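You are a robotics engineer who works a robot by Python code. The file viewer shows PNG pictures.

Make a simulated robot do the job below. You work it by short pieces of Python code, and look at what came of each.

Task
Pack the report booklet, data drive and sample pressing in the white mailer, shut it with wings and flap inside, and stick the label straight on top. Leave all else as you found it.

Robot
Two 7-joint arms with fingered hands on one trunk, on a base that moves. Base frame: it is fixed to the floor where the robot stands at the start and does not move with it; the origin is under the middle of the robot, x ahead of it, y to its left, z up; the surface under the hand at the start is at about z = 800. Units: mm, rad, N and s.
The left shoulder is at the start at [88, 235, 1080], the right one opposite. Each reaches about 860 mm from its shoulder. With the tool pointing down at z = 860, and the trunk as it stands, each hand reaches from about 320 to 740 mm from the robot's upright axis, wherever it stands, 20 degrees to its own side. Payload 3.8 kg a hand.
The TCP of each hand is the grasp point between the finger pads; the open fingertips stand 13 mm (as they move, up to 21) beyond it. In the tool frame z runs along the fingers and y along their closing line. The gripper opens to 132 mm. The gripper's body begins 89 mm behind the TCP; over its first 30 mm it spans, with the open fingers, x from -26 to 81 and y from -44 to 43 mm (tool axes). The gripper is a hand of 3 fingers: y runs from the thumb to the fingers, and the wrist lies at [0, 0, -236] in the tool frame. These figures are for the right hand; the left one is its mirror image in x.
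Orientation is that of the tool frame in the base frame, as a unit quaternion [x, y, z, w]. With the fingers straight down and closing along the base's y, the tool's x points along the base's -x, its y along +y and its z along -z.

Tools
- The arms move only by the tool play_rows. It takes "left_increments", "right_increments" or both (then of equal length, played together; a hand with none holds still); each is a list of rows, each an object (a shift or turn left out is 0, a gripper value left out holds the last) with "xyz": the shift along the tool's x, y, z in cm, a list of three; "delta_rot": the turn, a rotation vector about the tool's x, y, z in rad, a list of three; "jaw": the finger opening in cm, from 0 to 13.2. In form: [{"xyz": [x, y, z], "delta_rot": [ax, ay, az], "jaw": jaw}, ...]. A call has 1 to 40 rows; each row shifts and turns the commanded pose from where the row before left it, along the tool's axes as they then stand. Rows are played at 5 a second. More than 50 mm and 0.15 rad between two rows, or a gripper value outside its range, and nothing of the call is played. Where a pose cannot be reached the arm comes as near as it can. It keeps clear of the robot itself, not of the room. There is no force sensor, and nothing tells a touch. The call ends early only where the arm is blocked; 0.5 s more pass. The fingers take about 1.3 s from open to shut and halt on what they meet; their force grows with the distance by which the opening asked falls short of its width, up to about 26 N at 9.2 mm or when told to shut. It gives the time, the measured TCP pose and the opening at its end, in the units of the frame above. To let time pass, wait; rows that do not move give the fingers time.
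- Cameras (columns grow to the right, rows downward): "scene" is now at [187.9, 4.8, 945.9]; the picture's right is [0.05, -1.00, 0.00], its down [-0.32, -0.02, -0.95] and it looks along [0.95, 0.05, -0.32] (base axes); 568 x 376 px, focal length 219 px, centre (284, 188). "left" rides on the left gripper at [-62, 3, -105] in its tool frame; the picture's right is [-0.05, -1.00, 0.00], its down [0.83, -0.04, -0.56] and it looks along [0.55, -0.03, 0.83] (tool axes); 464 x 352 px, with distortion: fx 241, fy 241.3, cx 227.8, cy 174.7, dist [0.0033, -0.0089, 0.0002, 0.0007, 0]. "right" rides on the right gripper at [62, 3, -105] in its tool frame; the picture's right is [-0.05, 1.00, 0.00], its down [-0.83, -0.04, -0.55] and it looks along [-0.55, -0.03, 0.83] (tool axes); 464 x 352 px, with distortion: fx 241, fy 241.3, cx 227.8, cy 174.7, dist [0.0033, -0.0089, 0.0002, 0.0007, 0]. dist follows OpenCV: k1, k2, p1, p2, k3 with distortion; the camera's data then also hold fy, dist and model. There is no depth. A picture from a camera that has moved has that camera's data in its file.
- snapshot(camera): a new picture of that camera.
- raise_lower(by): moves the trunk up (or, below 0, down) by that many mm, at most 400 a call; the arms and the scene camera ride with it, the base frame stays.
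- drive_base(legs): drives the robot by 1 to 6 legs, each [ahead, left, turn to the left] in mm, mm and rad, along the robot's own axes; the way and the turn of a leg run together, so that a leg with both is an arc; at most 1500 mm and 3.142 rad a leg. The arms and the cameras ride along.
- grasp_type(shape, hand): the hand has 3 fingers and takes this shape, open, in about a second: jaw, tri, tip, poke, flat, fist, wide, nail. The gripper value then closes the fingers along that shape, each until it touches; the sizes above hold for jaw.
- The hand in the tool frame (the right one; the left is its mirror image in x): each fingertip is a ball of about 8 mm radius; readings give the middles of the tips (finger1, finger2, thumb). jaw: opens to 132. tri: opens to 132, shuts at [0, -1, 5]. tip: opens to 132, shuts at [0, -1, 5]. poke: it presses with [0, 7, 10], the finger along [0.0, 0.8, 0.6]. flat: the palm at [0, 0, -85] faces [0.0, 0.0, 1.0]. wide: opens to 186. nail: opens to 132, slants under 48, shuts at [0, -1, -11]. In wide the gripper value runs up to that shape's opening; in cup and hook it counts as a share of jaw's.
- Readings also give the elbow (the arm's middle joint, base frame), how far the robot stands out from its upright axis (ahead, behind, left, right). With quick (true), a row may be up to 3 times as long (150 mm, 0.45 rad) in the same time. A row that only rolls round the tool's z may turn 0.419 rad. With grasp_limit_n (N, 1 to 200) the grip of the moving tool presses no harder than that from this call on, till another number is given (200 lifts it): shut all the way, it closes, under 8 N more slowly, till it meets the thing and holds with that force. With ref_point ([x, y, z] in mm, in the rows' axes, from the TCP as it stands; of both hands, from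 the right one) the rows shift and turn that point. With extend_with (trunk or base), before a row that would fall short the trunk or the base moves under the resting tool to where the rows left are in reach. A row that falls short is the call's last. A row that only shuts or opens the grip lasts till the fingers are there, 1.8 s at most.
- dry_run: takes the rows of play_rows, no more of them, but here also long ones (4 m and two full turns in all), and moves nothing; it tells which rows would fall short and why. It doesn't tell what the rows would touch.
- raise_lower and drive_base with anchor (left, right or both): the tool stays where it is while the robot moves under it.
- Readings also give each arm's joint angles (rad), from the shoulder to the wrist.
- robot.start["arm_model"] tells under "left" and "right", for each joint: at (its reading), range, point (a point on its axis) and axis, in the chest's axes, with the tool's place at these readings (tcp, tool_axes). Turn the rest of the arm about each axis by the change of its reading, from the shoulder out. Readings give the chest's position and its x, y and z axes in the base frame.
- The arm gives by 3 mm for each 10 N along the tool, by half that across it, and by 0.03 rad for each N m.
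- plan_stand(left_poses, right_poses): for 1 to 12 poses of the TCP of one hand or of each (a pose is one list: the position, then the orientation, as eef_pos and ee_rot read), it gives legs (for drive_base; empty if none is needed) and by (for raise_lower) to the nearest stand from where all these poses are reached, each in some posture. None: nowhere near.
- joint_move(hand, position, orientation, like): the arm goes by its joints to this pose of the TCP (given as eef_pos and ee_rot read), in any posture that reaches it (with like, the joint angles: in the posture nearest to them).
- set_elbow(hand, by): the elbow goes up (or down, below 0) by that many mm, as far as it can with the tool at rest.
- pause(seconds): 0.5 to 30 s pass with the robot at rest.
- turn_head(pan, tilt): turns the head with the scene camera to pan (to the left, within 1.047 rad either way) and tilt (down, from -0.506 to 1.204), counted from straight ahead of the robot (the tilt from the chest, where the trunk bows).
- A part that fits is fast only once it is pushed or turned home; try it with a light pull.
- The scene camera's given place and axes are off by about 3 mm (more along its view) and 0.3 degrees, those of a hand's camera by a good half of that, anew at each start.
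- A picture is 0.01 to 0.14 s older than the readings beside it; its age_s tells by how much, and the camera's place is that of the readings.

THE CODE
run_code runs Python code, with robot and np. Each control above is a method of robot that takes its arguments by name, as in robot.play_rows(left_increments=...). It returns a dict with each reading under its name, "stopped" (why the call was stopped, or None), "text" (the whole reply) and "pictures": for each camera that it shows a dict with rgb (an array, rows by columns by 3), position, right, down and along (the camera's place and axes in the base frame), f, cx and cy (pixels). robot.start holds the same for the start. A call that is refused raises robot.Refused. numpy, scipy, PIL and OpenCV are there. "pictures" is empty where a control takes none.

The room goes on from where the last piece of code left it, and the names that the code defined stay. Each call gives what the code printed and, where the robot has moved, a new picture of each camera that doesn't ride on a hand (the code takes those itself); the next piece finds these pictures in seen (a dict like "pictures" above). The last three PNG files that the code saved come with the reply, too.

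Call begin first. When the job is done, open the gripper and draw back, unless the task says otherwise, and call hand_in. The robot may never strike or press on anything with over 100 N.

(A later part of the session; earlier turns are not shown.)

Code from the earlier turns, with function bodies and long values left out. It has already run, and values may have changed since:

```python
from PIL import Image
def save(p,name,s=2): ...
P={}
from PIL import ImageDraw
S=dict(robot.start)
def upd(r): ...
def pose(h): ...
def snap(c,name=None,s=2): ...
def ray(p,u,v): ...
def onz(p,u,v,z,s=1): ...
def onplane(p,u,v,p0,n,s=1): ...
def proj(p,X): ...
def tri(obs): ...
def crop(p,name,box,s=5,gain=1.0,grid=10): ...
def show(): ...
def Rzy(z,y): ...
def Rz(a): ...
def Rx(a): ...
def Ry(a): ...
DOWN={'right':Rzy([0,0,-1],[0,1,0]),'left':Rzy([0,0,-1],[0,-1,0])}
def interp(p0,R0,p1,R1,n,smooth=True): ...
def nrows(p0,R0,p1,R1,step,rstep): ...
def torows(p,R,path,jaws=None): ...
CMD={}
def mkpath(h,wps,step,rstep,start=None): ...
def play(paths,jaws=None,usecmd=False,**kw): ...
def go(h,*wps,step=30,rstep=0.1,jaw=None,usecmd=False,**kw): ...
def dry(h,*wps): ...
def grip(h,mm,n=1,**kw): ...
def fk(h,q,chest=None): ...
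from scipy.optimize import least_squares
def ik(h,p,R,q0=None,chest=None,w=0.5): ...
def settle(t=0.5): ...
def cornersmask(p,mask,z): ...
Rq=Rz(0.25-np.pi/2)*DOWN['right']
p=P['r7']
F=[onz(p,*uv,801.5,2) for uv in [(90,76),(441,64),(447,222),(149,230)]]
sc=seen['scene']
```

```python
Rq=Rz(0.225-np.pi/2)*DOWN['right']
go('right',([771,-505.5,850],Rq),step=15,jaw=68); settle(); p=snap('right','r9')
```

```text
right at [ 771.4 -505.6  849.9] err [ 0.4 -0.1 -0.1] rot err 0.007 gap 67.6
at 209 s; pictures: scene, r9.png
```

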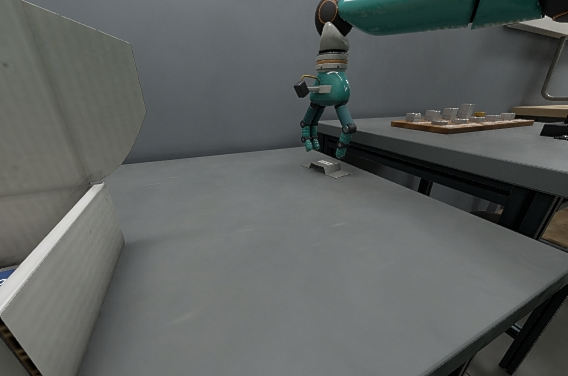

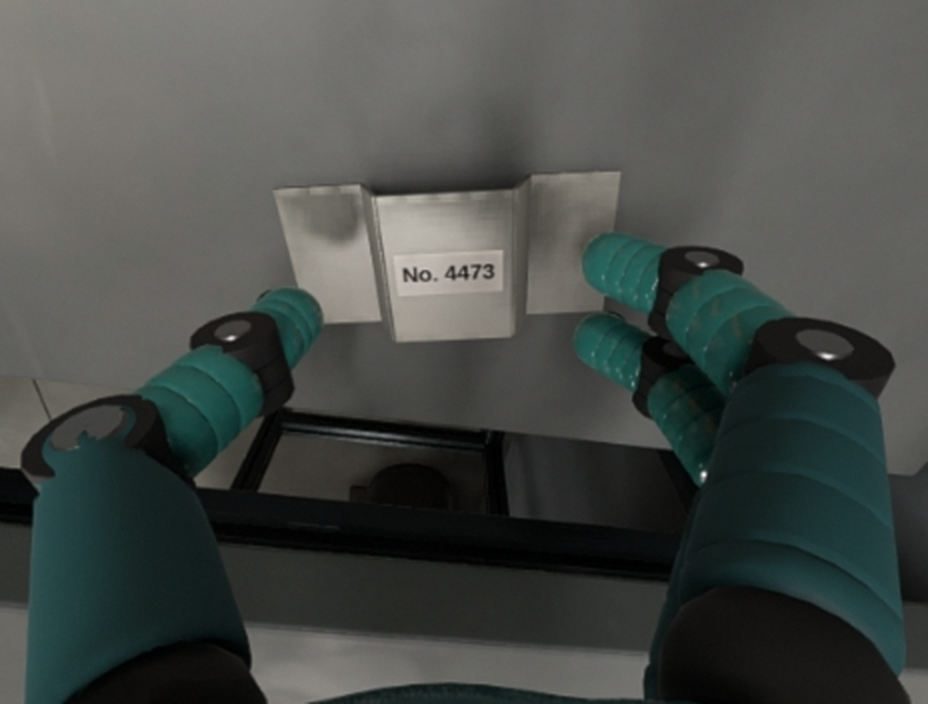

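```python
p=P['r9']; F=[onz(p,*uv,801.5,2) for uv in [(273,188),(621,171),(360,184),(530,175),(383,321),(527,313)]]; print(np.array(F),np.mean(F[2:],0))
go('right',([771,-505.5,817],Rq),step=8)
grip('right',25,3,grasp_limit_n=10); snap('right','r10')
go('right',([771,-505.5,850],Rq),step=6); snap('right','r11')
```

```text
[[ 711.099 -494.252  801.5  ]
 [ 816.483 -470.678  801.5  ]
 [ 737.921 -488.335  801.5  ]
 [ 789.37  -476.612  801.5  ]
 [ 749.333 -536.409  801.5  ]
 [ 800.691 -523.937  801.5  ]] [ 769.329 -506.323  801.5  ]
right at [ 770.9 -504.9  816.6] err [-0.1  0.6 -0.4] rot err 0.006 gap 67.6
right gap 41.8 [[12.2, 29.1, 4.9], [-12.0, 29.4, 4.9], [-0.7, -29.9, 4.2]]
right at [ 771.3 -504.1  849.4] err [ 0.3  1.4 -0.6] rot err 0.004 gap 41.7
at 214 s; pictures: scene, r10.png, r11.png
```

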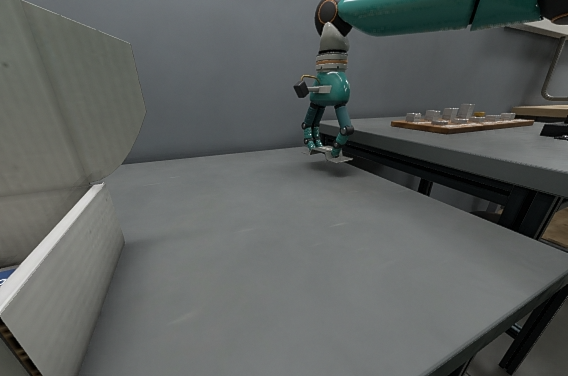

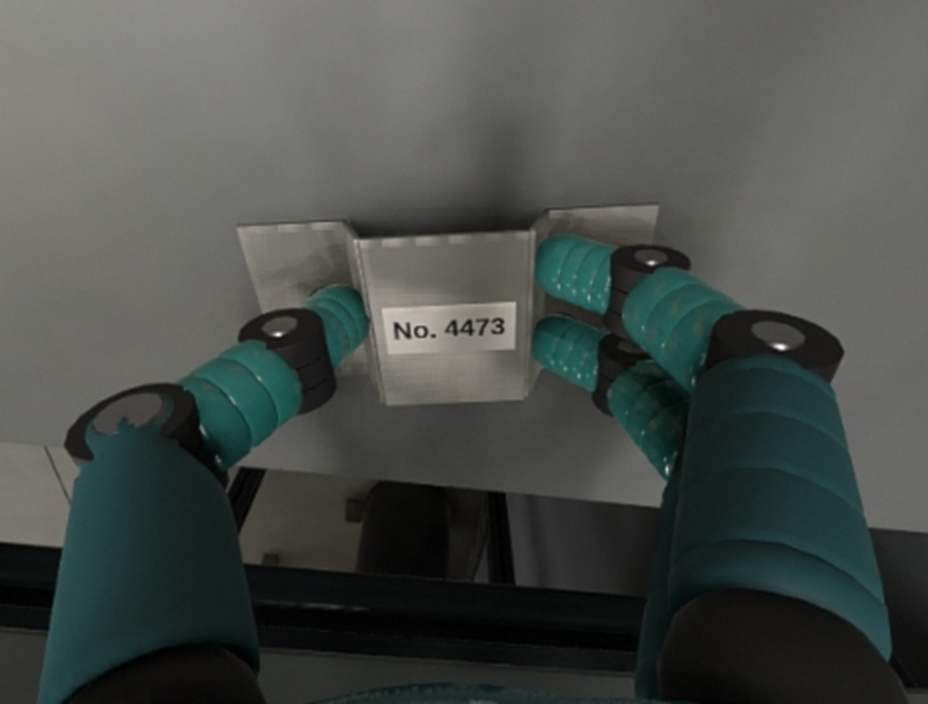

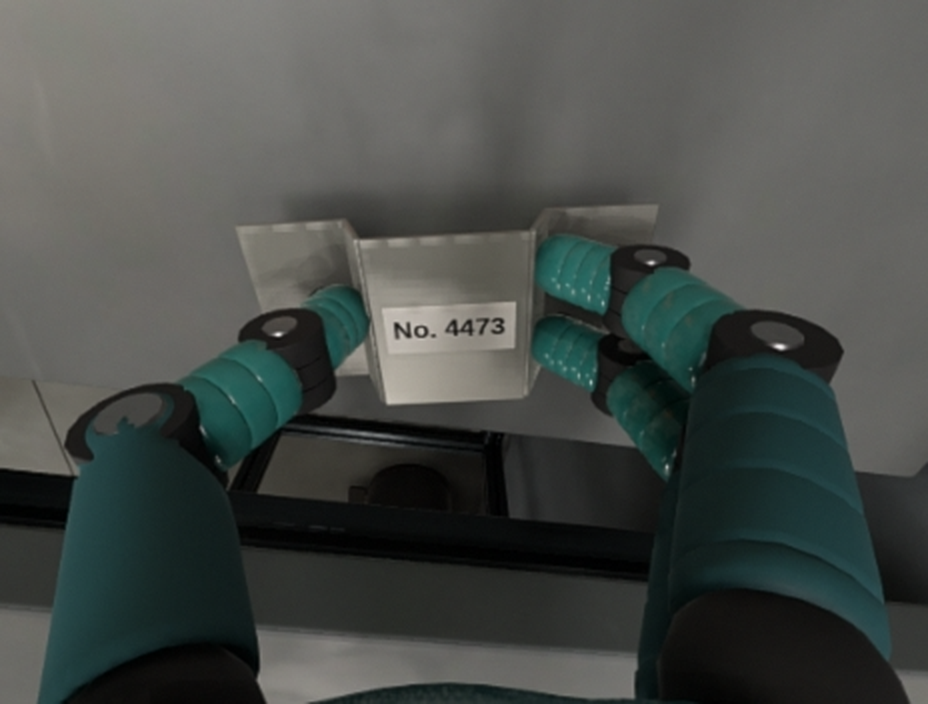

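```python
Rp=Rz(0.027)*DOWN['right']
go('right',([760,-490,925],Rq),([560,-380,930],Rp),([535,-330,930],Rp),([535,-63,930],Rp),step=22)
go('right',([548,-63,885],Rp),step=12)
upd(robot.turn_head(pan=0.6,tilt=0.45)); snap('right','r12')
```

```text
right at [532.5 -65.1 932.3] err [-2.5 -2.1  2.3] rot err 0.008 gap 41.0
right at [548.4 -63.  882. ] err [ 0.4  0.  -3. ] rot err 0.002 gap 41.0
at 224 s; pictures: scene, r12.png
```

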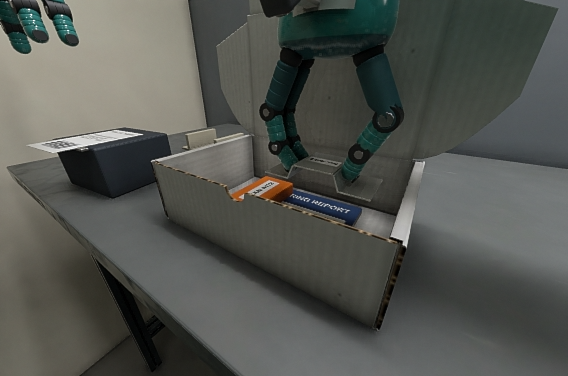

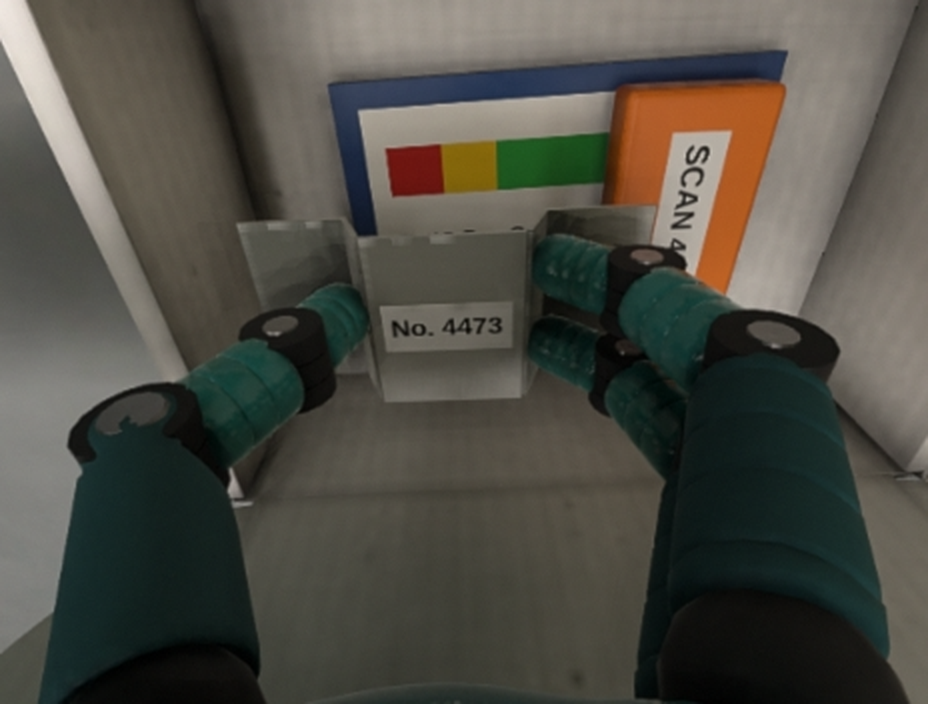

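```python
p=P['r12']; print('drive edge',onz(p,616,90,826,2),onz(p,604,200,826,2),'flange',onz(p,657,205,866,2),onz(p,237,223,866,2),'book',onz(p,329,84,810.5,2))
go('right',([548,-64,842],Rp),step=10); go('right',([548,-64,828],Rp),step=4); snap('right','r13')
grip('right',55,3)
go('right',([543,-60,940],Rp),step=15); grip('right',132); settle(); snap('right','r14')
```

```text
drive edge [503.763 -12.172 826.   ] [536.381 -10.991 826.   ] flange [525.746  -9.384 866.   ] [ 527.59  -117.094  866.   ] book [ 501.259 -100.764  810.5  ]
right at [548.7 -64.6 841.3] err [ 0.7 -0.6 -0.7] rot err 0.002 gap 40.4
right at [547.6 -63.6 828.7] err [-0.4  0.4  0.7] rot err 0.003 gap 40.4
right gap 53.8 [[12.7, 34.8, 5.0], [-11.9, 34.8, 4.8], [-0.5, -37.2, 6.3]]
right at [543.9 -60.4 941. ] err [ 0.9 -0.4  1. ] rot err 0.002 gap 53.8
right gap 130.8 [[12.1, 74.2, 5.0], [-11.7, 72.3, 5.4], [-0.2, -75.2, 3.6]]
at 232 s; pictures: scene, r13.png, r14.png
```

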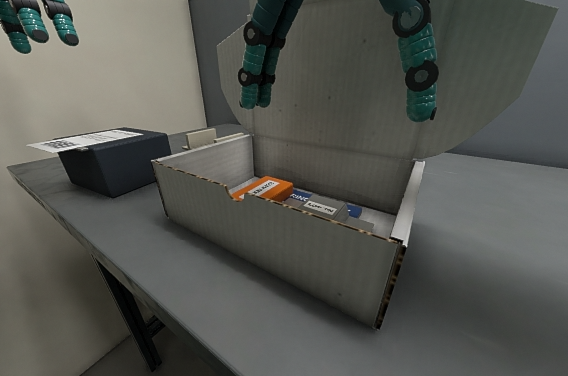

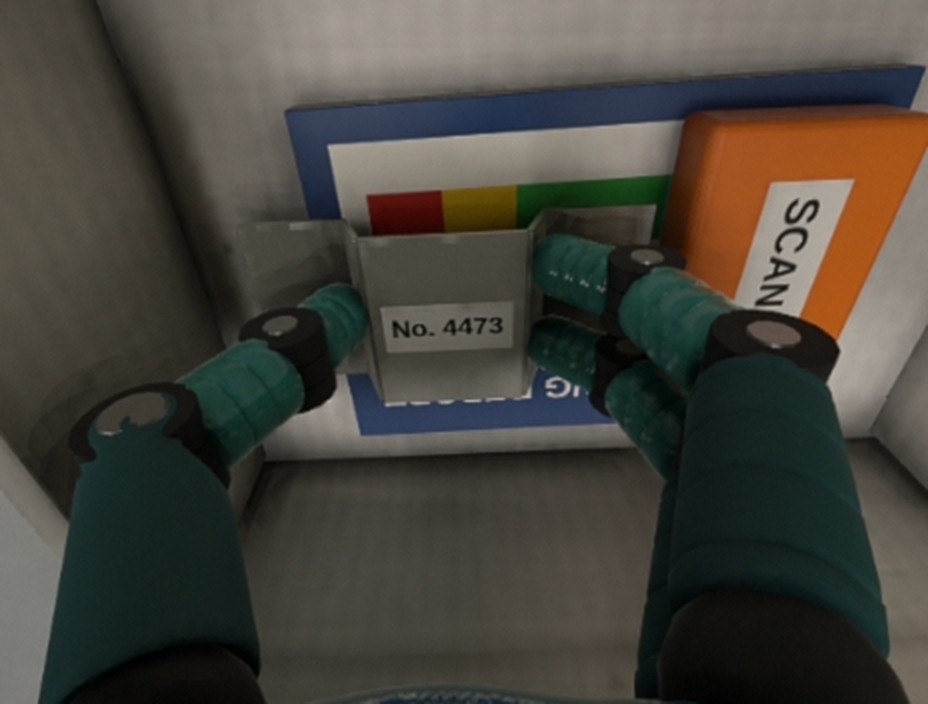

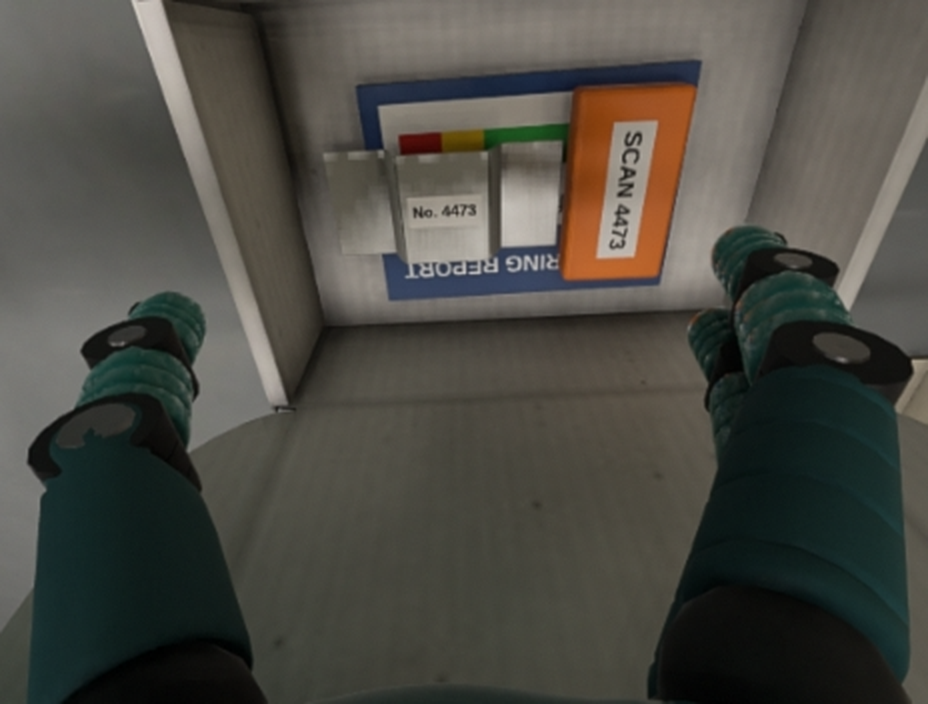

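```python
go('right',([530,-60,980],None),([540,-450,1000],DOWN['right']),([540,-500,1000],None))
go('left',([520,100,1030],DOWN['left']))
r=upd(robot.drive_base(legs=[[-220,0,0],[0,170,0.02]])); show(); print(S['stands out'])
p,R=pose('left')
try:
    r=upd(robot.joint_move(hand='left',position=[360,240,1030],orientation=list(DOWN['left'].as_quat()),like=[1.5,1.3,-0.7,2.0,1.8,-1.9,-0.55]))
except robot.Refused as e: print('refused',e)
upd(robot.turn_head(pan=0,tilt=0.1)); show(); print(S['stands out'])
```

```text
right at [ 538.3 -500.9 1004.1] err [-1.7 -0.9  4.1] rot err 0.003 gap 131.1
left at [ 519.7  101.8 1032.4] err [-0.3  1.8  2.4] rot err 0.006 gap 131.3
left [ 286.   280.7 1031.8] x [1.   0.02 0.  ] y [ 0.02  -1.    -0.002] z [-0.     0.002 -1.   ] gap 131.3 q [-0.738, 2.016, 1.644, 2.162, 2.075, -1.717, -0.614]
right [ 321.4 -322.2 1003.9] x [-1.    -0.028  0.002] y [-0.028  1.    -0.002] z [-0.002 -0.002 -1.   ] gap 131.1 q [1.682, 1.785, -0.815, 2.274, 2.019, -1.71, -0.574]
t 241.3 base [-40.5, -24.8, 0.029] trunk [-395.0, 86.0]
[405.0, 280.0, 598.0, 604.0]
left [ 359.   239.6 1030.2] x [1.    0.002 0.002] y [ 0.002 -1.    -0.002] z [ 0.002  0.002 -1.   ] gap 131.3 q [1.707, 1.436, -0.696, 2.068, 1.925, -1.927, -0.463]
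right [ 321.4 -322.5 1003.8] x [-1.    -0.028  0.002] y [-0.028  1.    -0.002] z [-0.002 -0.002 -1.   ] gap 131.1 q [1.689, 1.785, -0.829, 2.274, 2.018, -1.705, -0.576]
t 248.2 base [-40.5, -24.6, 0.029] trunk [-395.0, 86.0]
[457.0, 280.0, 566.0, 605.0]
at 248 s; pictures: scene
```

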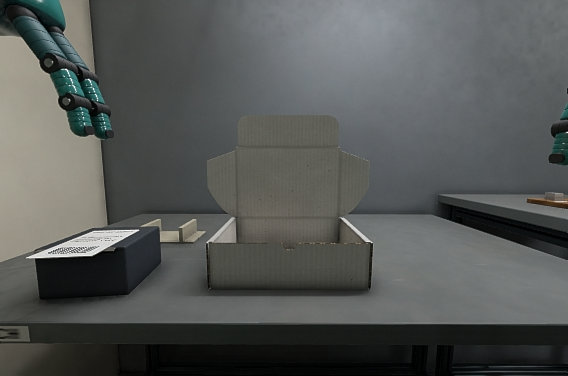

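```python
r=upd(robot.drive_base(legs=[[110,0,0]])); upd(robot.turn_head(pan=0,tilt=0.1)); p=snap('scene','s5',2); show()
crop(p,'a',(170,70,400,320),5,1.4)
for h,sg in(('right',-1),('left',1)):
    for name,y in (('cam out',[-1,0,0]),('cam in',[1,0,0])):
        for t in (30,45,70):
            R=Rzy([0,-sg*np.sin(np.radians(t)),-np.cos(np.radians(t))],y)
            for pos in ([620,-22+sg*300,980],[640,-22+sg*165,980],[560,-22+sg*118,960]):
                q,e,er=ik(h,np.array(pos,float),R)
                if h=='right': print(h,name,t,pos,q,round(e,1),round(er,3),fk(h,q)[2][3])
```

```text
left [ 470.1  244.4 1031. ] x [1.    0.006 0.002] y [ 0.006 -1.     0.   ] z [ 0.002  0.    -1.   ] gap 131.3 q [1.707, 1.436, -0.696, 2.068, 1.925, -1.927, -0.463]
right [ 432.1 -319.1 1004.9] x [-1.    -0.028  0.002] y [-0.028  1.    -0.002] z [-0.002 -0.002 -1.   ] gap 131.1 q [1.689, 1.785, -0.829, 2.274, 2.018, -1.705, -0.576]
t 250.9 base [67.6, -20.7, 0.029] trunk [-396.0, 85.0]
right cam out 30 [620, -322, 980] [ 1.43   1.412 -0.661  1.435  2.02  -1.616 -2.666] 0.0 0.0 [ 343.893 -524.082 1105.856]
right cam out 30 [640, -187, 980] [ 1.605  1.172 -0.771  1.504  1.898 -1.527 -2.38 ] 0.0 0.0 [ 405.152 -467.422 1095.186]
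right cam out 30 [560, -140, 960] [ 1.516  1.242 -0.757  1.896  1.871 -1.378 -2.107] 0.0 0.0 [ 385.521 -488.669 1087.804]
right cam out 45 [620, -322, 980] [ 1.225  1.363 -0.441  1.342  2.157 -1.601 -2.776] 0.0 0.0 [ 333.778 -529.986 1070.337]
right cam out 45 [640, -187, 980] [ 1.404  1.176 -0.585  1.485  2.029 -1.428 -2.503] 0.0 0.0 [ 386.073 -484.82  1058.082]
right cam out 45 [560, -140, 960] [ 1.261  1.262 -0.558  1.892  1.988 -1.225 -2.275] 0.0 0.0 [ 355.479 -511.294 1049.87 ]
right cam out 70 [620, -322, 980] [ 1.001  1.135 -0.072  1.176  2.267 -1.687 -2.876] 0.0 0.0 [ 330.835 -512.963  990.825]
right cam out 70 [640, -187, 980] [ 1.102  1.008 -0.234  1.405  2.177 -1.397 -2.695] 0.0 0.0 [ 362.411 -478.183  973.312]
right cam out 70 [560, -140, 960] [ 0.864  0.993 -0.14   1.821  2.079 -1.221 -2.517] 0.0 0.0 [ 314.077 -495.118  934.477]
right cam in 30 [620, -322, 980] [ 1.639  1.5   -1.01   1.444  2.162 -1.494  0.406] 0.0 0.0 [ 336.576 -525.769 1142.573]
right cam in 30 [640, -187, 980] [ 1.765  1.255 -1.052  1.511  2.042 -1.392  0.705] 0.0 0.0 [ 398.093 -473.336 1133.372]
right cam in 30 [560, -140, 960] [ 1.713  1.337 -1.046  1.904  1.983 -1.224  0.976] 0.0 0.0 [ 378.453 -493.656 1132.728]
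right cam in 45 [620, -322, 980] [ 1.516  1.525 -0.987  1.357  2.424 -1.429  0.216] 0.0 0.0 [ 325.01  -534.954 1129.522]
right cam in 45 [640, -187, 980] [ 1.638  1.323 -1.019  1.496  2.278 -1.24   0.512] 0.0 0.0 [ 378.203 -495.473 1116.927]
right cam in 45 [560, -140, 960] [ 1.59   1.441 -1.051  1.907  2.219 -0.99   0.714] 0.0 0.0 [ 349.108 -519.138 1124.964]
right cam in 70 [620, -322, 980] [ 1.28   1.46  -0.892  1.192  2.825 -1.464 -0.059] 0.0 0.0 [ 322.176 -538.453 1087.286]
right cam in 70 [640, -187, 980] [ 1.378  1.317 -0.909  1.42   2.702 -1.141  0.134] 0.0 0.0 [ 359.172 -511.343 1071.363]
right cam in 70 [560, -140, 960] [ 1.293  1.462 -0.968  1.843  2.758 -0.827  0.117] 0.0 0.0 [ 322.731 -538.126 1087.161]
at 251 s; pictures: scene, s5.png, a.png
```

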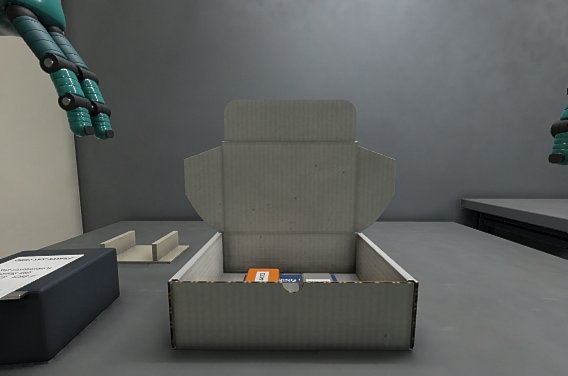

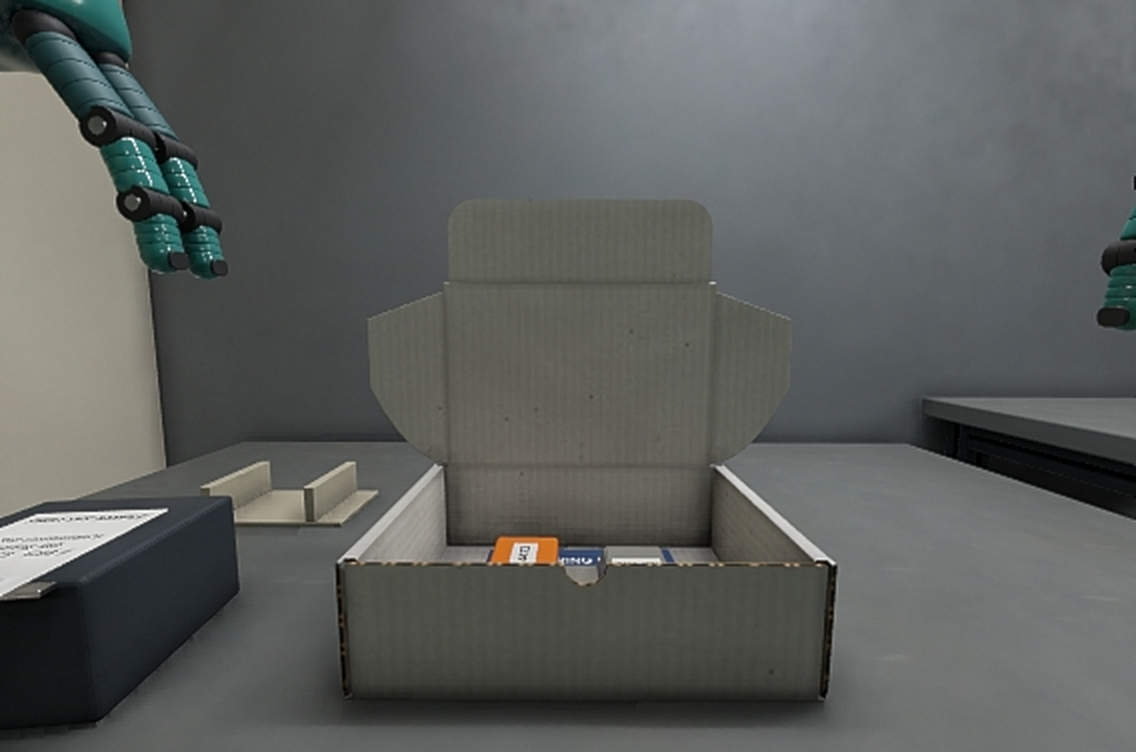

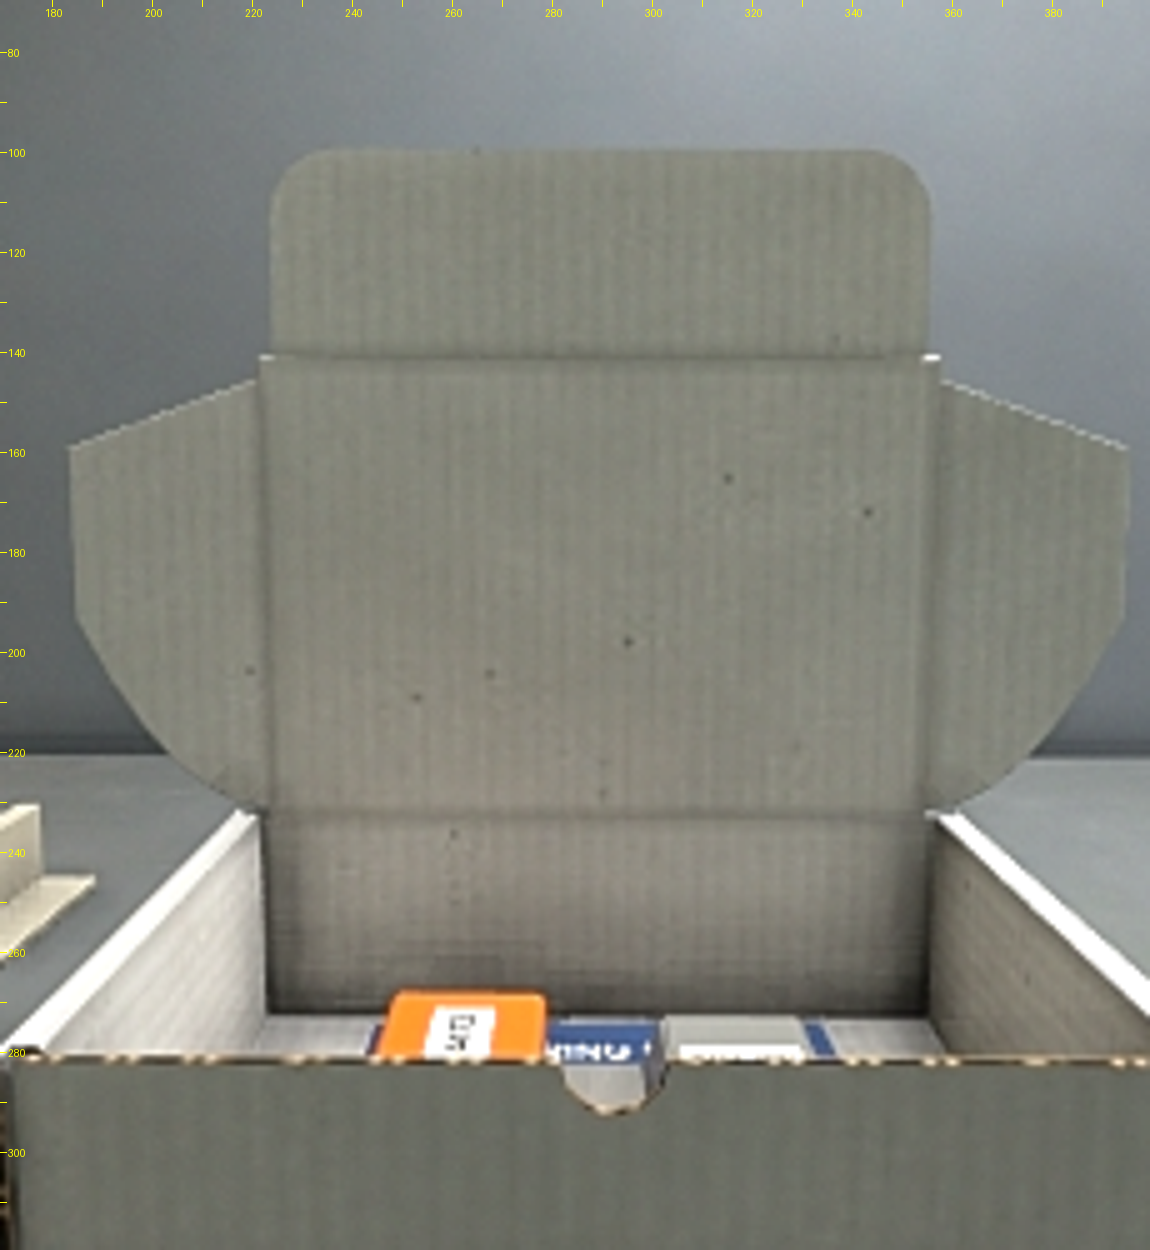

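```python
PSI=0.027
def Rside(h,t,pitch=0):
    sg=1 if h=='left' else -1
    return Rz(PSI)*Ry(-np.radians(pitch))*Rzy([0,-sg*np.sin(np.radians(t)),-np.cos(np.radians(t))],[-1,0,0])
def go2(wl,wr,step=30,rstep=0.1,jaw=None,usecmd=False,**kw):
    return play({'left':mkpath('left',wl,step,rstep,CMD['left'] if usecmd else None),'right':mkpath('right',wr,step,rstep,CMD['right'] if usecmd else None)},{'left':jaw,'right':jaw},usecmd,**kw)
wl=[([520,270,1010],Rside('left',10)),([610,270,990],Rside('left',45))]
wr=[([520,-315,1010],Rside('right',10)),([618,-315,990],Rside('right',45))]
dry('left',*wl); dry('right',*wr)
go2(wl,wr); settle(); snap('left','l13'); snap('right','r15'); show(); print(S['stands out'])
```

```text
every row is in reach
left fingertips at the last pose, as now bent (base frame): [[535.0, 273.0, 977.0], [536.0, 256.0, 994.0], [684.0, 269.0, 987.0]]
every row is in reach
right fingertips at the last pose, as now bent (base frame): [[544.0, -321.0, 978.0], [544.0, -304.0, 994.0], [693.0, -309.0, 987.0]]
left at [609.9 270.4 987.5] err [-0.1  0.4 -2.5] rot err 0.003 gap 131.3
right at [ 617.6 -314.2  987.7] err [-0.4  0.8 -2.3] rot err 0.004 gap 131.1
left [609.7 270.5 987.2] x [ 0.02  -0.709  0.705] y [-1.    -0.025  0.003] z [ 0.016 -0.705 -0.709] gap 131.3 q [1.337, 1.326, -0.534, 1.351, 2.157, -1.587, -2.738]
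right [ 617.3 -314.4  987.4] x [ 0.022 -0.706 -0.708] y [-1.   -0.03 -0.  ] z [-0.021  0.708 -0.706] gap 131.1 q [1.388, 1.459, -0.724, 1.36, 2.313, -1.52, -2.847]
t 256.5 base [67.6, -20.7, 0.029] trunk [-396.0, 85.0]
[636.0, 280.0, 570.0, 578.0]
at 256 s; pictures: scene, l13.png, r15.png
```

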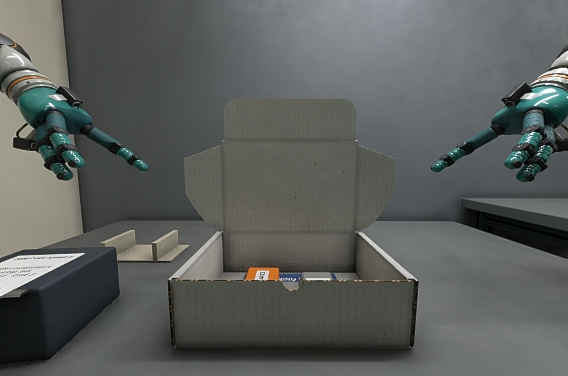

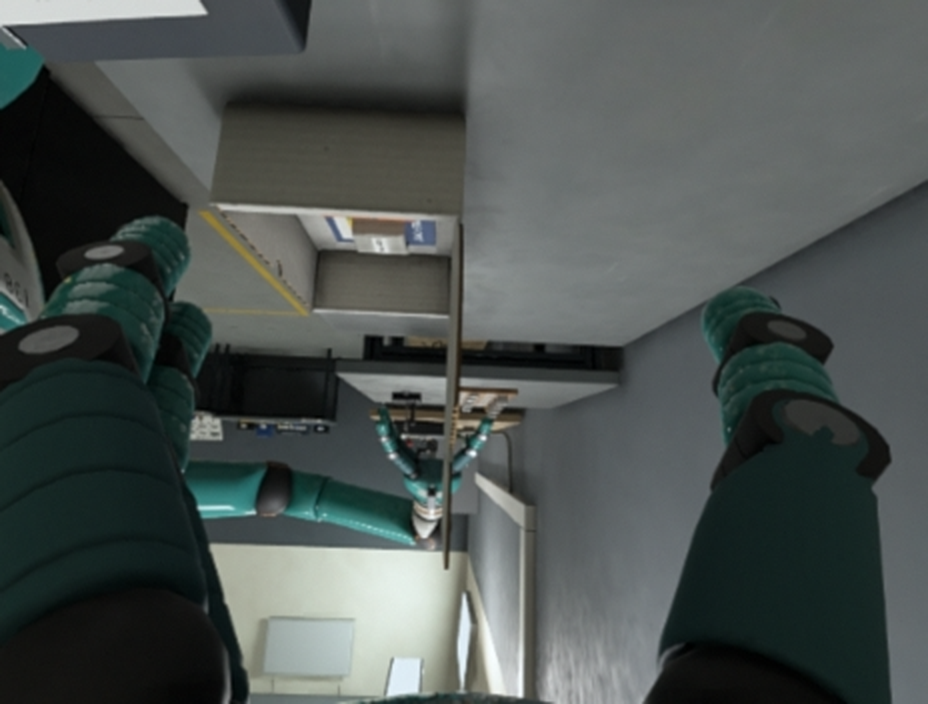

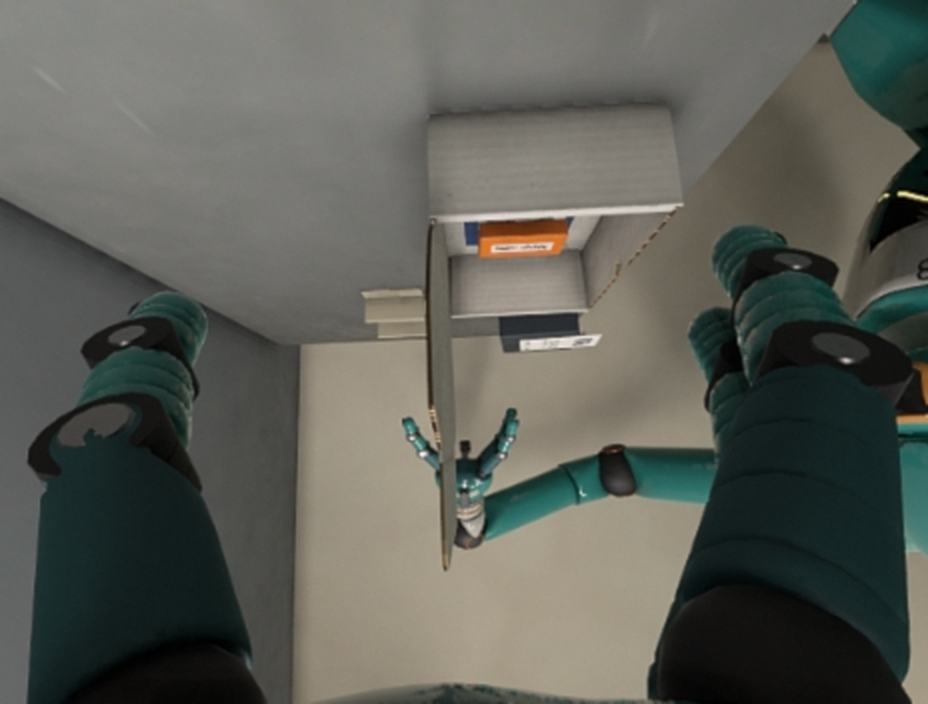

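```python
l,r_,s=P['l13'],P['r15'],P['s5']
for k,o in {'FL top out':[(l,212,205,2),(r_,588,314,2),(s,336,561,2)],'FR top out':[(l,312,314,2),(r_,683,205,2),(s,837,565,2)],
 'BL top out':[(l,462,215,2),(r_,450,318,2),(s,435,463,2)],'BR top out':[(r_,429,215,2),(s,723,465,2)],
 'FL bot':[(l,225,107,2),(s,343,697,2)],'FR bot':[(r_,669,107,2),(s,828,699,2)]}.items(): print(k,tri(o), tri(o[:2]))
H0=np.array([621,-21,872.])
n=Rz(PSI).apply([1,0,0])
for k,uv in {'lidTL':(221.5,141),'lidTR':(357.5,141),'wingL top root':(221,146),'wingL tip1':(183,159.5),'wingL tip2':(184.5,193),'wL3':(193,208),'wL4':(203,220),'wL5':(213,228),'wL6':(221,232),'wingR tip1':(395,159.5),'wingR tip2':(394,193),'flap top':(290,99.3),'flapL':(223.5,125),'flapR':(355.5,125),'hinge':(290,233),'creaseL':(222.5,190),'creaseR':(356,190)}.items():
    X=onplane(s,*uv,H0-3*n,n); print(k,Rz(-PSI).apply(X-H0))
print('flap top x',onplane(l,446,568,[0,80,0],[0,1,0],2),onplane(r_,446,570,[0,-120,0],[0,1,0],2))
print('wing x',onplane(l,455,440,[0,152,0],[0,1,0],2),onplane(r_,433,410,[0,-195,0],[0,1,0],2))
```

```text
FL top out (array([465.054, 103.427, 876.402]), [0.6, 0.3, 0.8]) (array([464.767, 103.834, 876.067]), [0.0, 0.0])
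FR top out (array([ 470.033, -148.162,  875.168]), [1.0, 0.9, 1.2]) (array([ 469.608, -147.745,  874.479]), [0.6, 0.6])
BL top out (array([621.954, 106.226, 875.83 ]), [3.2, 2.0, 4.0]) (array([621.308, 106.809, 873.703]), [1.5, 1.5])
BR top out (array([ 632.223, -144.472,  875.111]), [2.4, 2.4]) (array([ 632.223, -144.472,  875.111]), [2.4, 2.4])
FL bot (array([462.369, 101.598, 805.339]), [0.0, 0.0]) (array([462.369, 101.598, 805.339]), [0.0, 0.0])
FR bot (array([ 470.362, -147.965,  803.745]), [0.0, 0.0]) (array([ 470.362, -147.965,  803.745]), [0.0, 0.0])
lidTL [ -3.    112.414 159.862]
lidTR [  -3.    -107.141  159.786]
wingL top root [ -3.    113.454 151.895]
wingL tip1 [ -3.    176.102 130.208]
wingL tip2 [ -3.    176.179  75.176]
wL3 [ -3.    163.143  49.984]
wL4 [ -3.    147.213  29.583]
wL5 [ -3.    130.881  15.862]
wL6 [ -3.    117.609   8.97 ]
wingR tip1 [  -3.    -169.043  130.177]
wingR tip2 [  -3.    -170.192   75.309]
flap top [ -3.      1.902 224.825]
flapL [ -3.    108.474 185.112]
flapR [  -3.    -103.091  184.993]
hinge [-3.     1.309  7.353]
creaseL [ -3.    113.057  80.195]
creaseR [  -3.    -107.355   80.271]
flap top x [ 619.573   80.    1087.67 ] [ 628.31  -120.    1091.294]
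wing x [ 617.765  152.    1013.932] [ 629.546 -195.    1000.755]
at 256 s; pictures: none, as the robot has not moved
```

```python
H0=np.array([625,-18,875.]); RB=Rz(PSI)
def B(x,y,z): return H0+RB.apply([x,y,z])     # box frame: origin at hinge middle
def toB(p): return RB.inv().apply(np.array(p)-H0)
def views(name,gain=1.3):
    ps={c:snap(c) for c in('left','scene','right')}
    for c in ps: P[name+c[0]]=ps[c]
    a=ps['left']['rgb'][::-1,::-1]; b=ps['right']['rgb'][::-1,::-1]; s_=ps['scene']['rgb'][12:364,52:516]
    top=np.hstack([a,b]); 
    Image.fromarray(np.clip(top*gain,0,255).astype(np.uint8)).resize((1624,616),Image.LANCZOS).save(name+'_h.png')
    Image.fromarray(np.clip(ps['scene']['rgb'][40:376,104:484]*gain,0,255).astype(np.uint8)).resize((950,840),Image.LANCZOS).save(name+'_s.png')
    return ps
R45=Rside('right',45)
tip=np.array([0,-59,4.5])
def tcp_for(pt,R,tip): return np.array(pt)-R.apply(tip)
go('right',(tcp_for(B(30,-230,130),R45,tip),R45),jaw=100)
go('right',(tcp_for(B(25,-158,95),R45,tip),R45),step=12)
go('right',(tcp_for(B(-15,-150,95),R45,tip),R45),step=5); settle(); views('t1')
```

```text
right at [ 602.3 -251.7 1009.1] err [-0.006  0.18   0.918] rot err 0.001 gap 102.9
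right at [ 596.6 -179.3  973.6] err [1.236 0.741 0.418] rot err 0.002 gap 99.5
right at [ 554.3 -172.8  972.7] err [-0.862  0.324 -0.482] rot err 0.002 gap 100.1
at 262 s; pictures: scene, t1_h.png, t1_s.png
```

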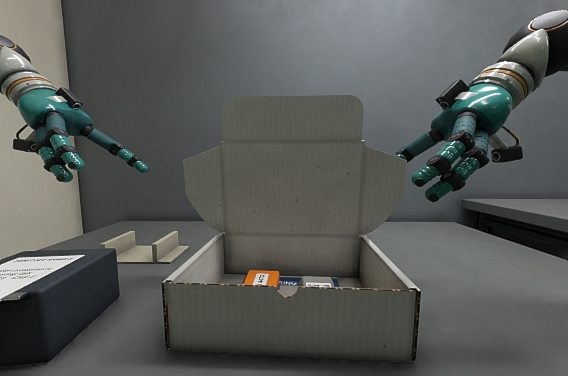

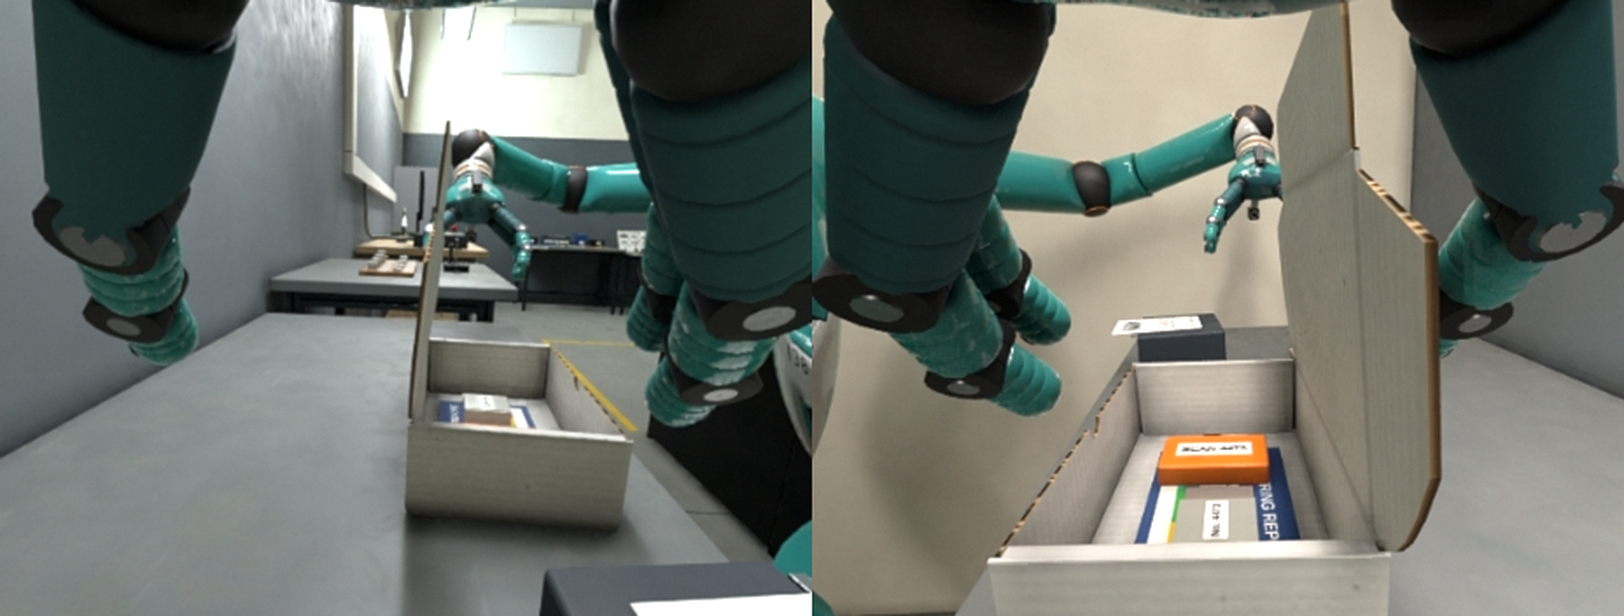

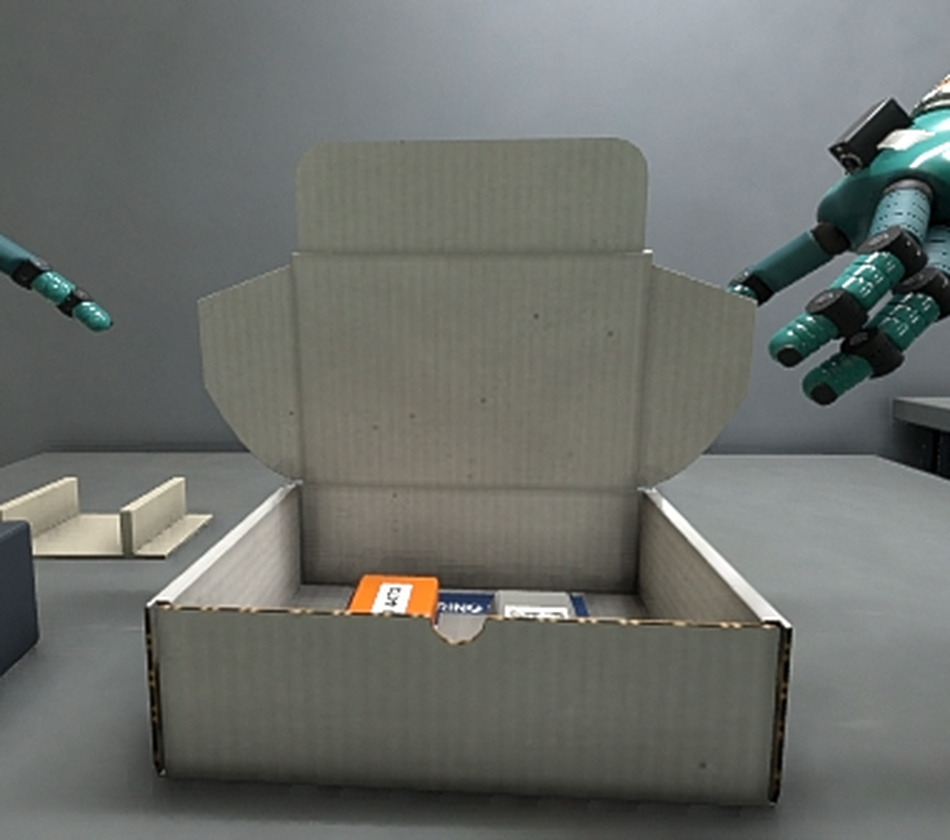

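```python
p,R=pose('right'); s=P['t1s']
for uv in [(436,98),(445,108),(466,86),(458,80),(523,150),(497,160)]:
    X=onplane(s,*uv,p,R.apply([0,1,0])); print(uv,R.inv().apply(X-p))
go('right',(tcp_for(B(25,-158,95),R45,tip),R45),step=8); settle(); views('t2')
```

```text
(436, 98) [-51.579   0.    -99.057]
(445, 108) [-33.999   0.    -99.092]
(466, 86) [ -35.806   -0.    -135.695]
(458, 80) [ -48.591   -0.    -133.249]
(523, 150) [  78.66     0.    -136.421]
(497, 160) [  64.797   -0.    -104.113]
right at [ 596.2 -180.9  975.2] err [ 0.836 -0.859  2.018] rot err 0.008 gap 99.8
at 264 s; pictures: scene, t2_h.png, t2_s.png
```

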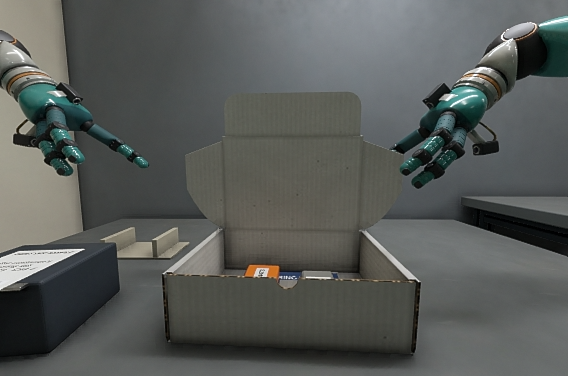

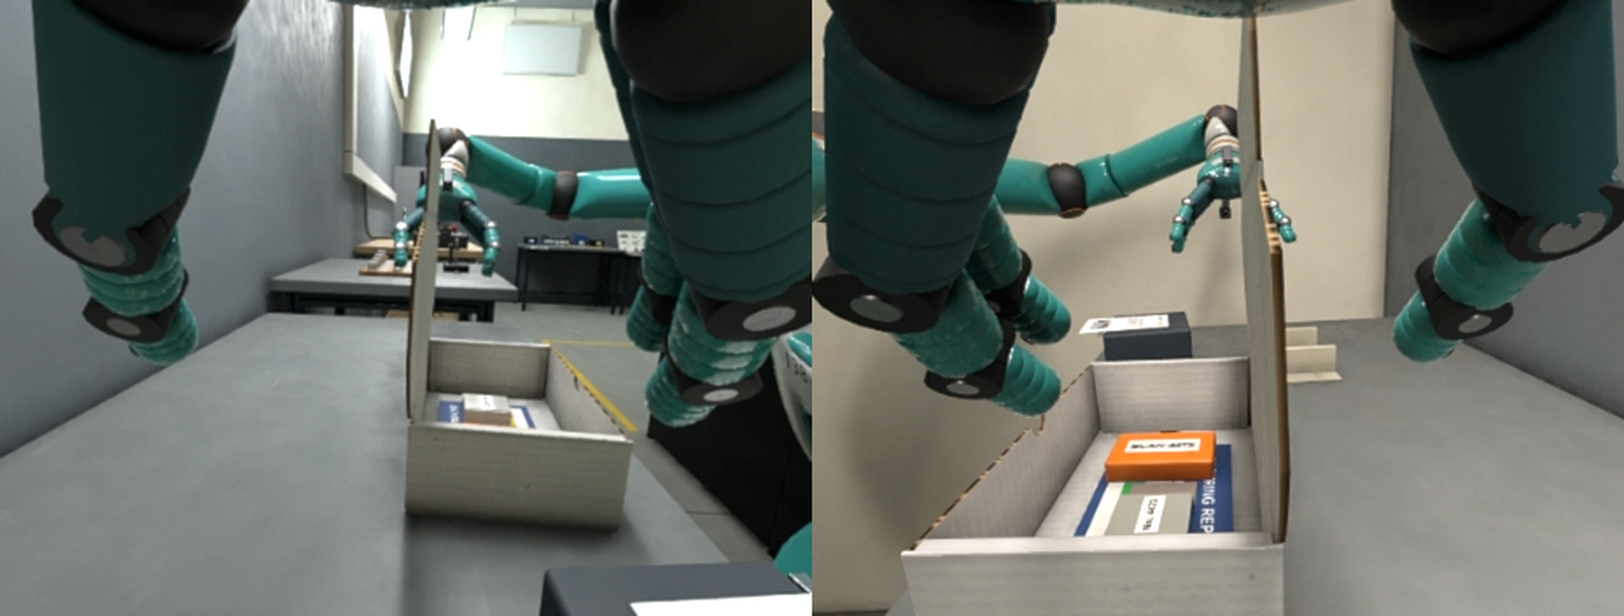

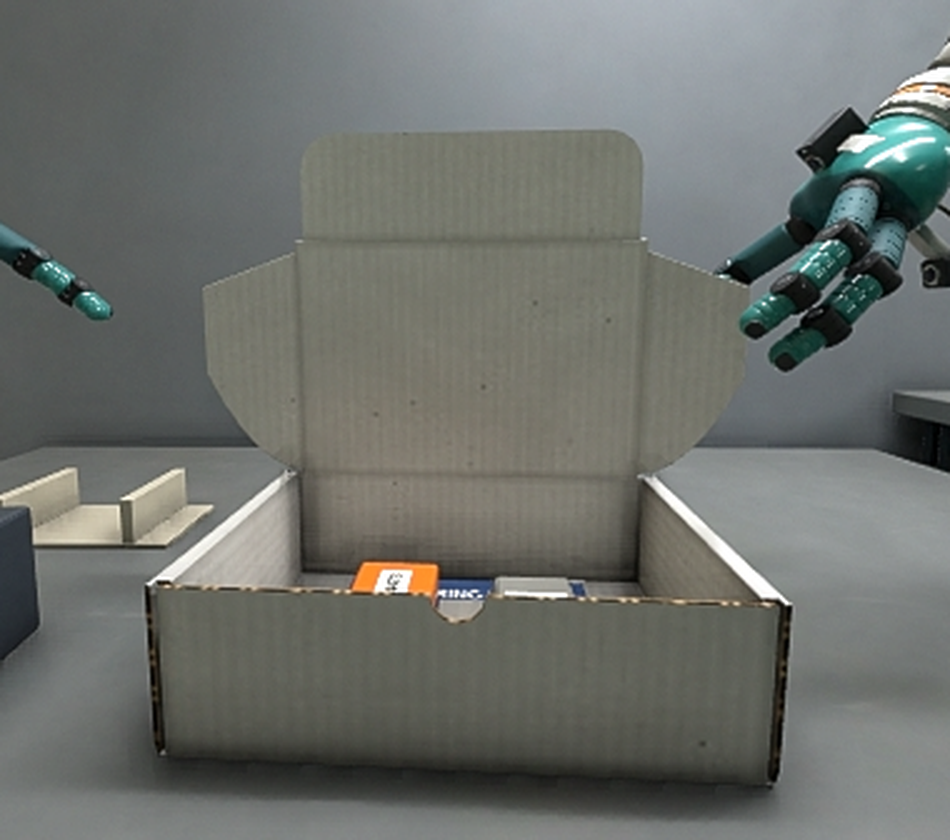

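```python
G=dict(W=125.5,Wi=116.5,D=158.,Hh=73.,L=153.,lw=110.,fw=106.,F=65.)
WING=[(0,2),(4,2),(17,8.5),(34,22),(50,43),(63,68),(63,123),(0,145)]
def lidR(phi): return Ry(-np.radians(phi))     # phi: forward lean from upright
def wingR(sg,beta): return Rz(sg*np.radians(beta))
def flapR(g): return Ry(-np.radians(g))
def model(phi=0,bl=0,br=0,g=0):
    W,D,Hh,Wi=G['W'],G['D'],G['Hh'],G['Wi']; polys=[]
    polys.append([(1,W,0),(-D,W,0),(-D,-W,0),(1,-W,0),(1,W,0)])
    polys.append([(1,W,-Hh),(-D,W,-Hh),(-D,-W,-Hh),(1,-W,-Hh),(1,W,-Hh)])
    for x,y in((1,W),(-D,W),(-D,-W),(1,-W)): polys.append([(x,y,0),(x,y,-Hh)])
    Rl=lidR(phi); lw,L,fw,F=G['lw'],G['L'],G['fw'],G['F']
    polys.append(Rl.apply([(0,lw,0),(0,lw,L),(0,-lw,L),(0,-lw,0)]))
    for sg,b in((1,bl),(-1,br)): polys.append(Rl.apply(wingR(sg,b).apply([(0,sg*w,s) for w,s in WING])+[0,sg*lw,0]))
    polys.append(Rl.apply(flapR(g).apply([(0,fw,0),(0,fw,F-20),(0,fw-6,F-6),(0,fw-20,F),(0,-fw+20,F),(0,-fw+6,F-6),(0,-fw,F-20),(0,-fw,0)])+[0,0,L]))
    return [np.array(p,float) for p in polys]
def Bv(X): return H0+RB.apply(X)
def overlay(p,st,s=2,gain=1.3,flip=False):
    im=Image.fromarray(np.clip(p['rgb']*gain,0,255).astype(np.uint8)); im=im.resize((im.width*s,im.height*s),Image.LANCZOS); d=ImageDraw.Draw(im)
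    for pl in model(*st):
        X=Bv(pl); X=np.vstack([np.linspace(X[i],X[i+1],8) for i in range(len(X)-1)])
        ok=(X-p['position'])@p['along']>25
        uv=(proj(p,X)+0.5)*s
        for i in range(len(uv)-1):
            if ok[i] and ok[i+1]: d.line([tuple(uv[i]),tuple(uv[i+1])],fill=(255,0,0),width=1)
    return im.rotate(180) if flip else im
def ov(name,st):
    a=overlay(P[name+'l'],st,flip=True); b=overlay(P[name+'r'],st,flip=True)
    m=Image.new('RGB',(1856,704)); m.paste(a,(0,0)); m.paste(b,(928,0)); m.save('ov_h.png')
    overlay(P[name+'s'],st,s=3).crop((312,120,1452,1128)).save('ov_s.png')
def hv(x,y,side):  # coordinates in the joined, turned hand picture -> raw pixel
    x=x-(812 if side=='r' else 0); return 464-x/1.75-0.5, 352-y/1.75-0.5
def sv(x,y): return 104+x/2.5-0.5, 40+y/2.5-0.5
def fitbox(obs,z=None):
    def f(v):
        R=Rz(v[3]); e=[]
        for p,uv,X,w in obs: e+=list(w*(proj(p,v[:3]+R.apply(X))[0]-uv))
        return np.array(e+[0.3*(v[2]-874)])
    s=least_squares(f,np.r_[H0,PSI]); print(s.x,np.round(s.fun,1)); return s.x
W,D,Hh=G['W'],G['D'],G['Hh']
l,r_,s=P['t2l'],P['t2r'],P['t2s']
v=fitbox([(l,hv(633,442,'l'),(-D,W,0),1),(l,hv(548,341,'l'),(-D,-W,0),1),(l,hv(407,425,'l'),(1,W,0),1),(l,hv(405,513,'l'),(1,W,-Hh),1),
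 (r_,hv(902,552,'r'),(-D,-W,0),.5),(r_,hv(1284,545,'r'),(1,-W,0),.5),(r_,hv(1090,361,'r'),(-D,W,0),1),
 (s,sv(146,585),(-D,W,0),.2),(s,sv(793,606),(-D,-W,0),.2)])
H0=v[:3]; PSI=v[3]; RB=Rz(PSI); ov('t2',(0,0,0,0))
```

```text
[617.349 -20.337 874.854  -0.015] [-0.1  0.8 -0.3 -0.7  0.   0.2  0.8 -0.3 -0.4 -0.7  0.5  0.5  0.3 -0.2 -0.1  0.7  0.   0.2  0.3]
at 264 s; pictures: ov_h.png, ov_s.png
```

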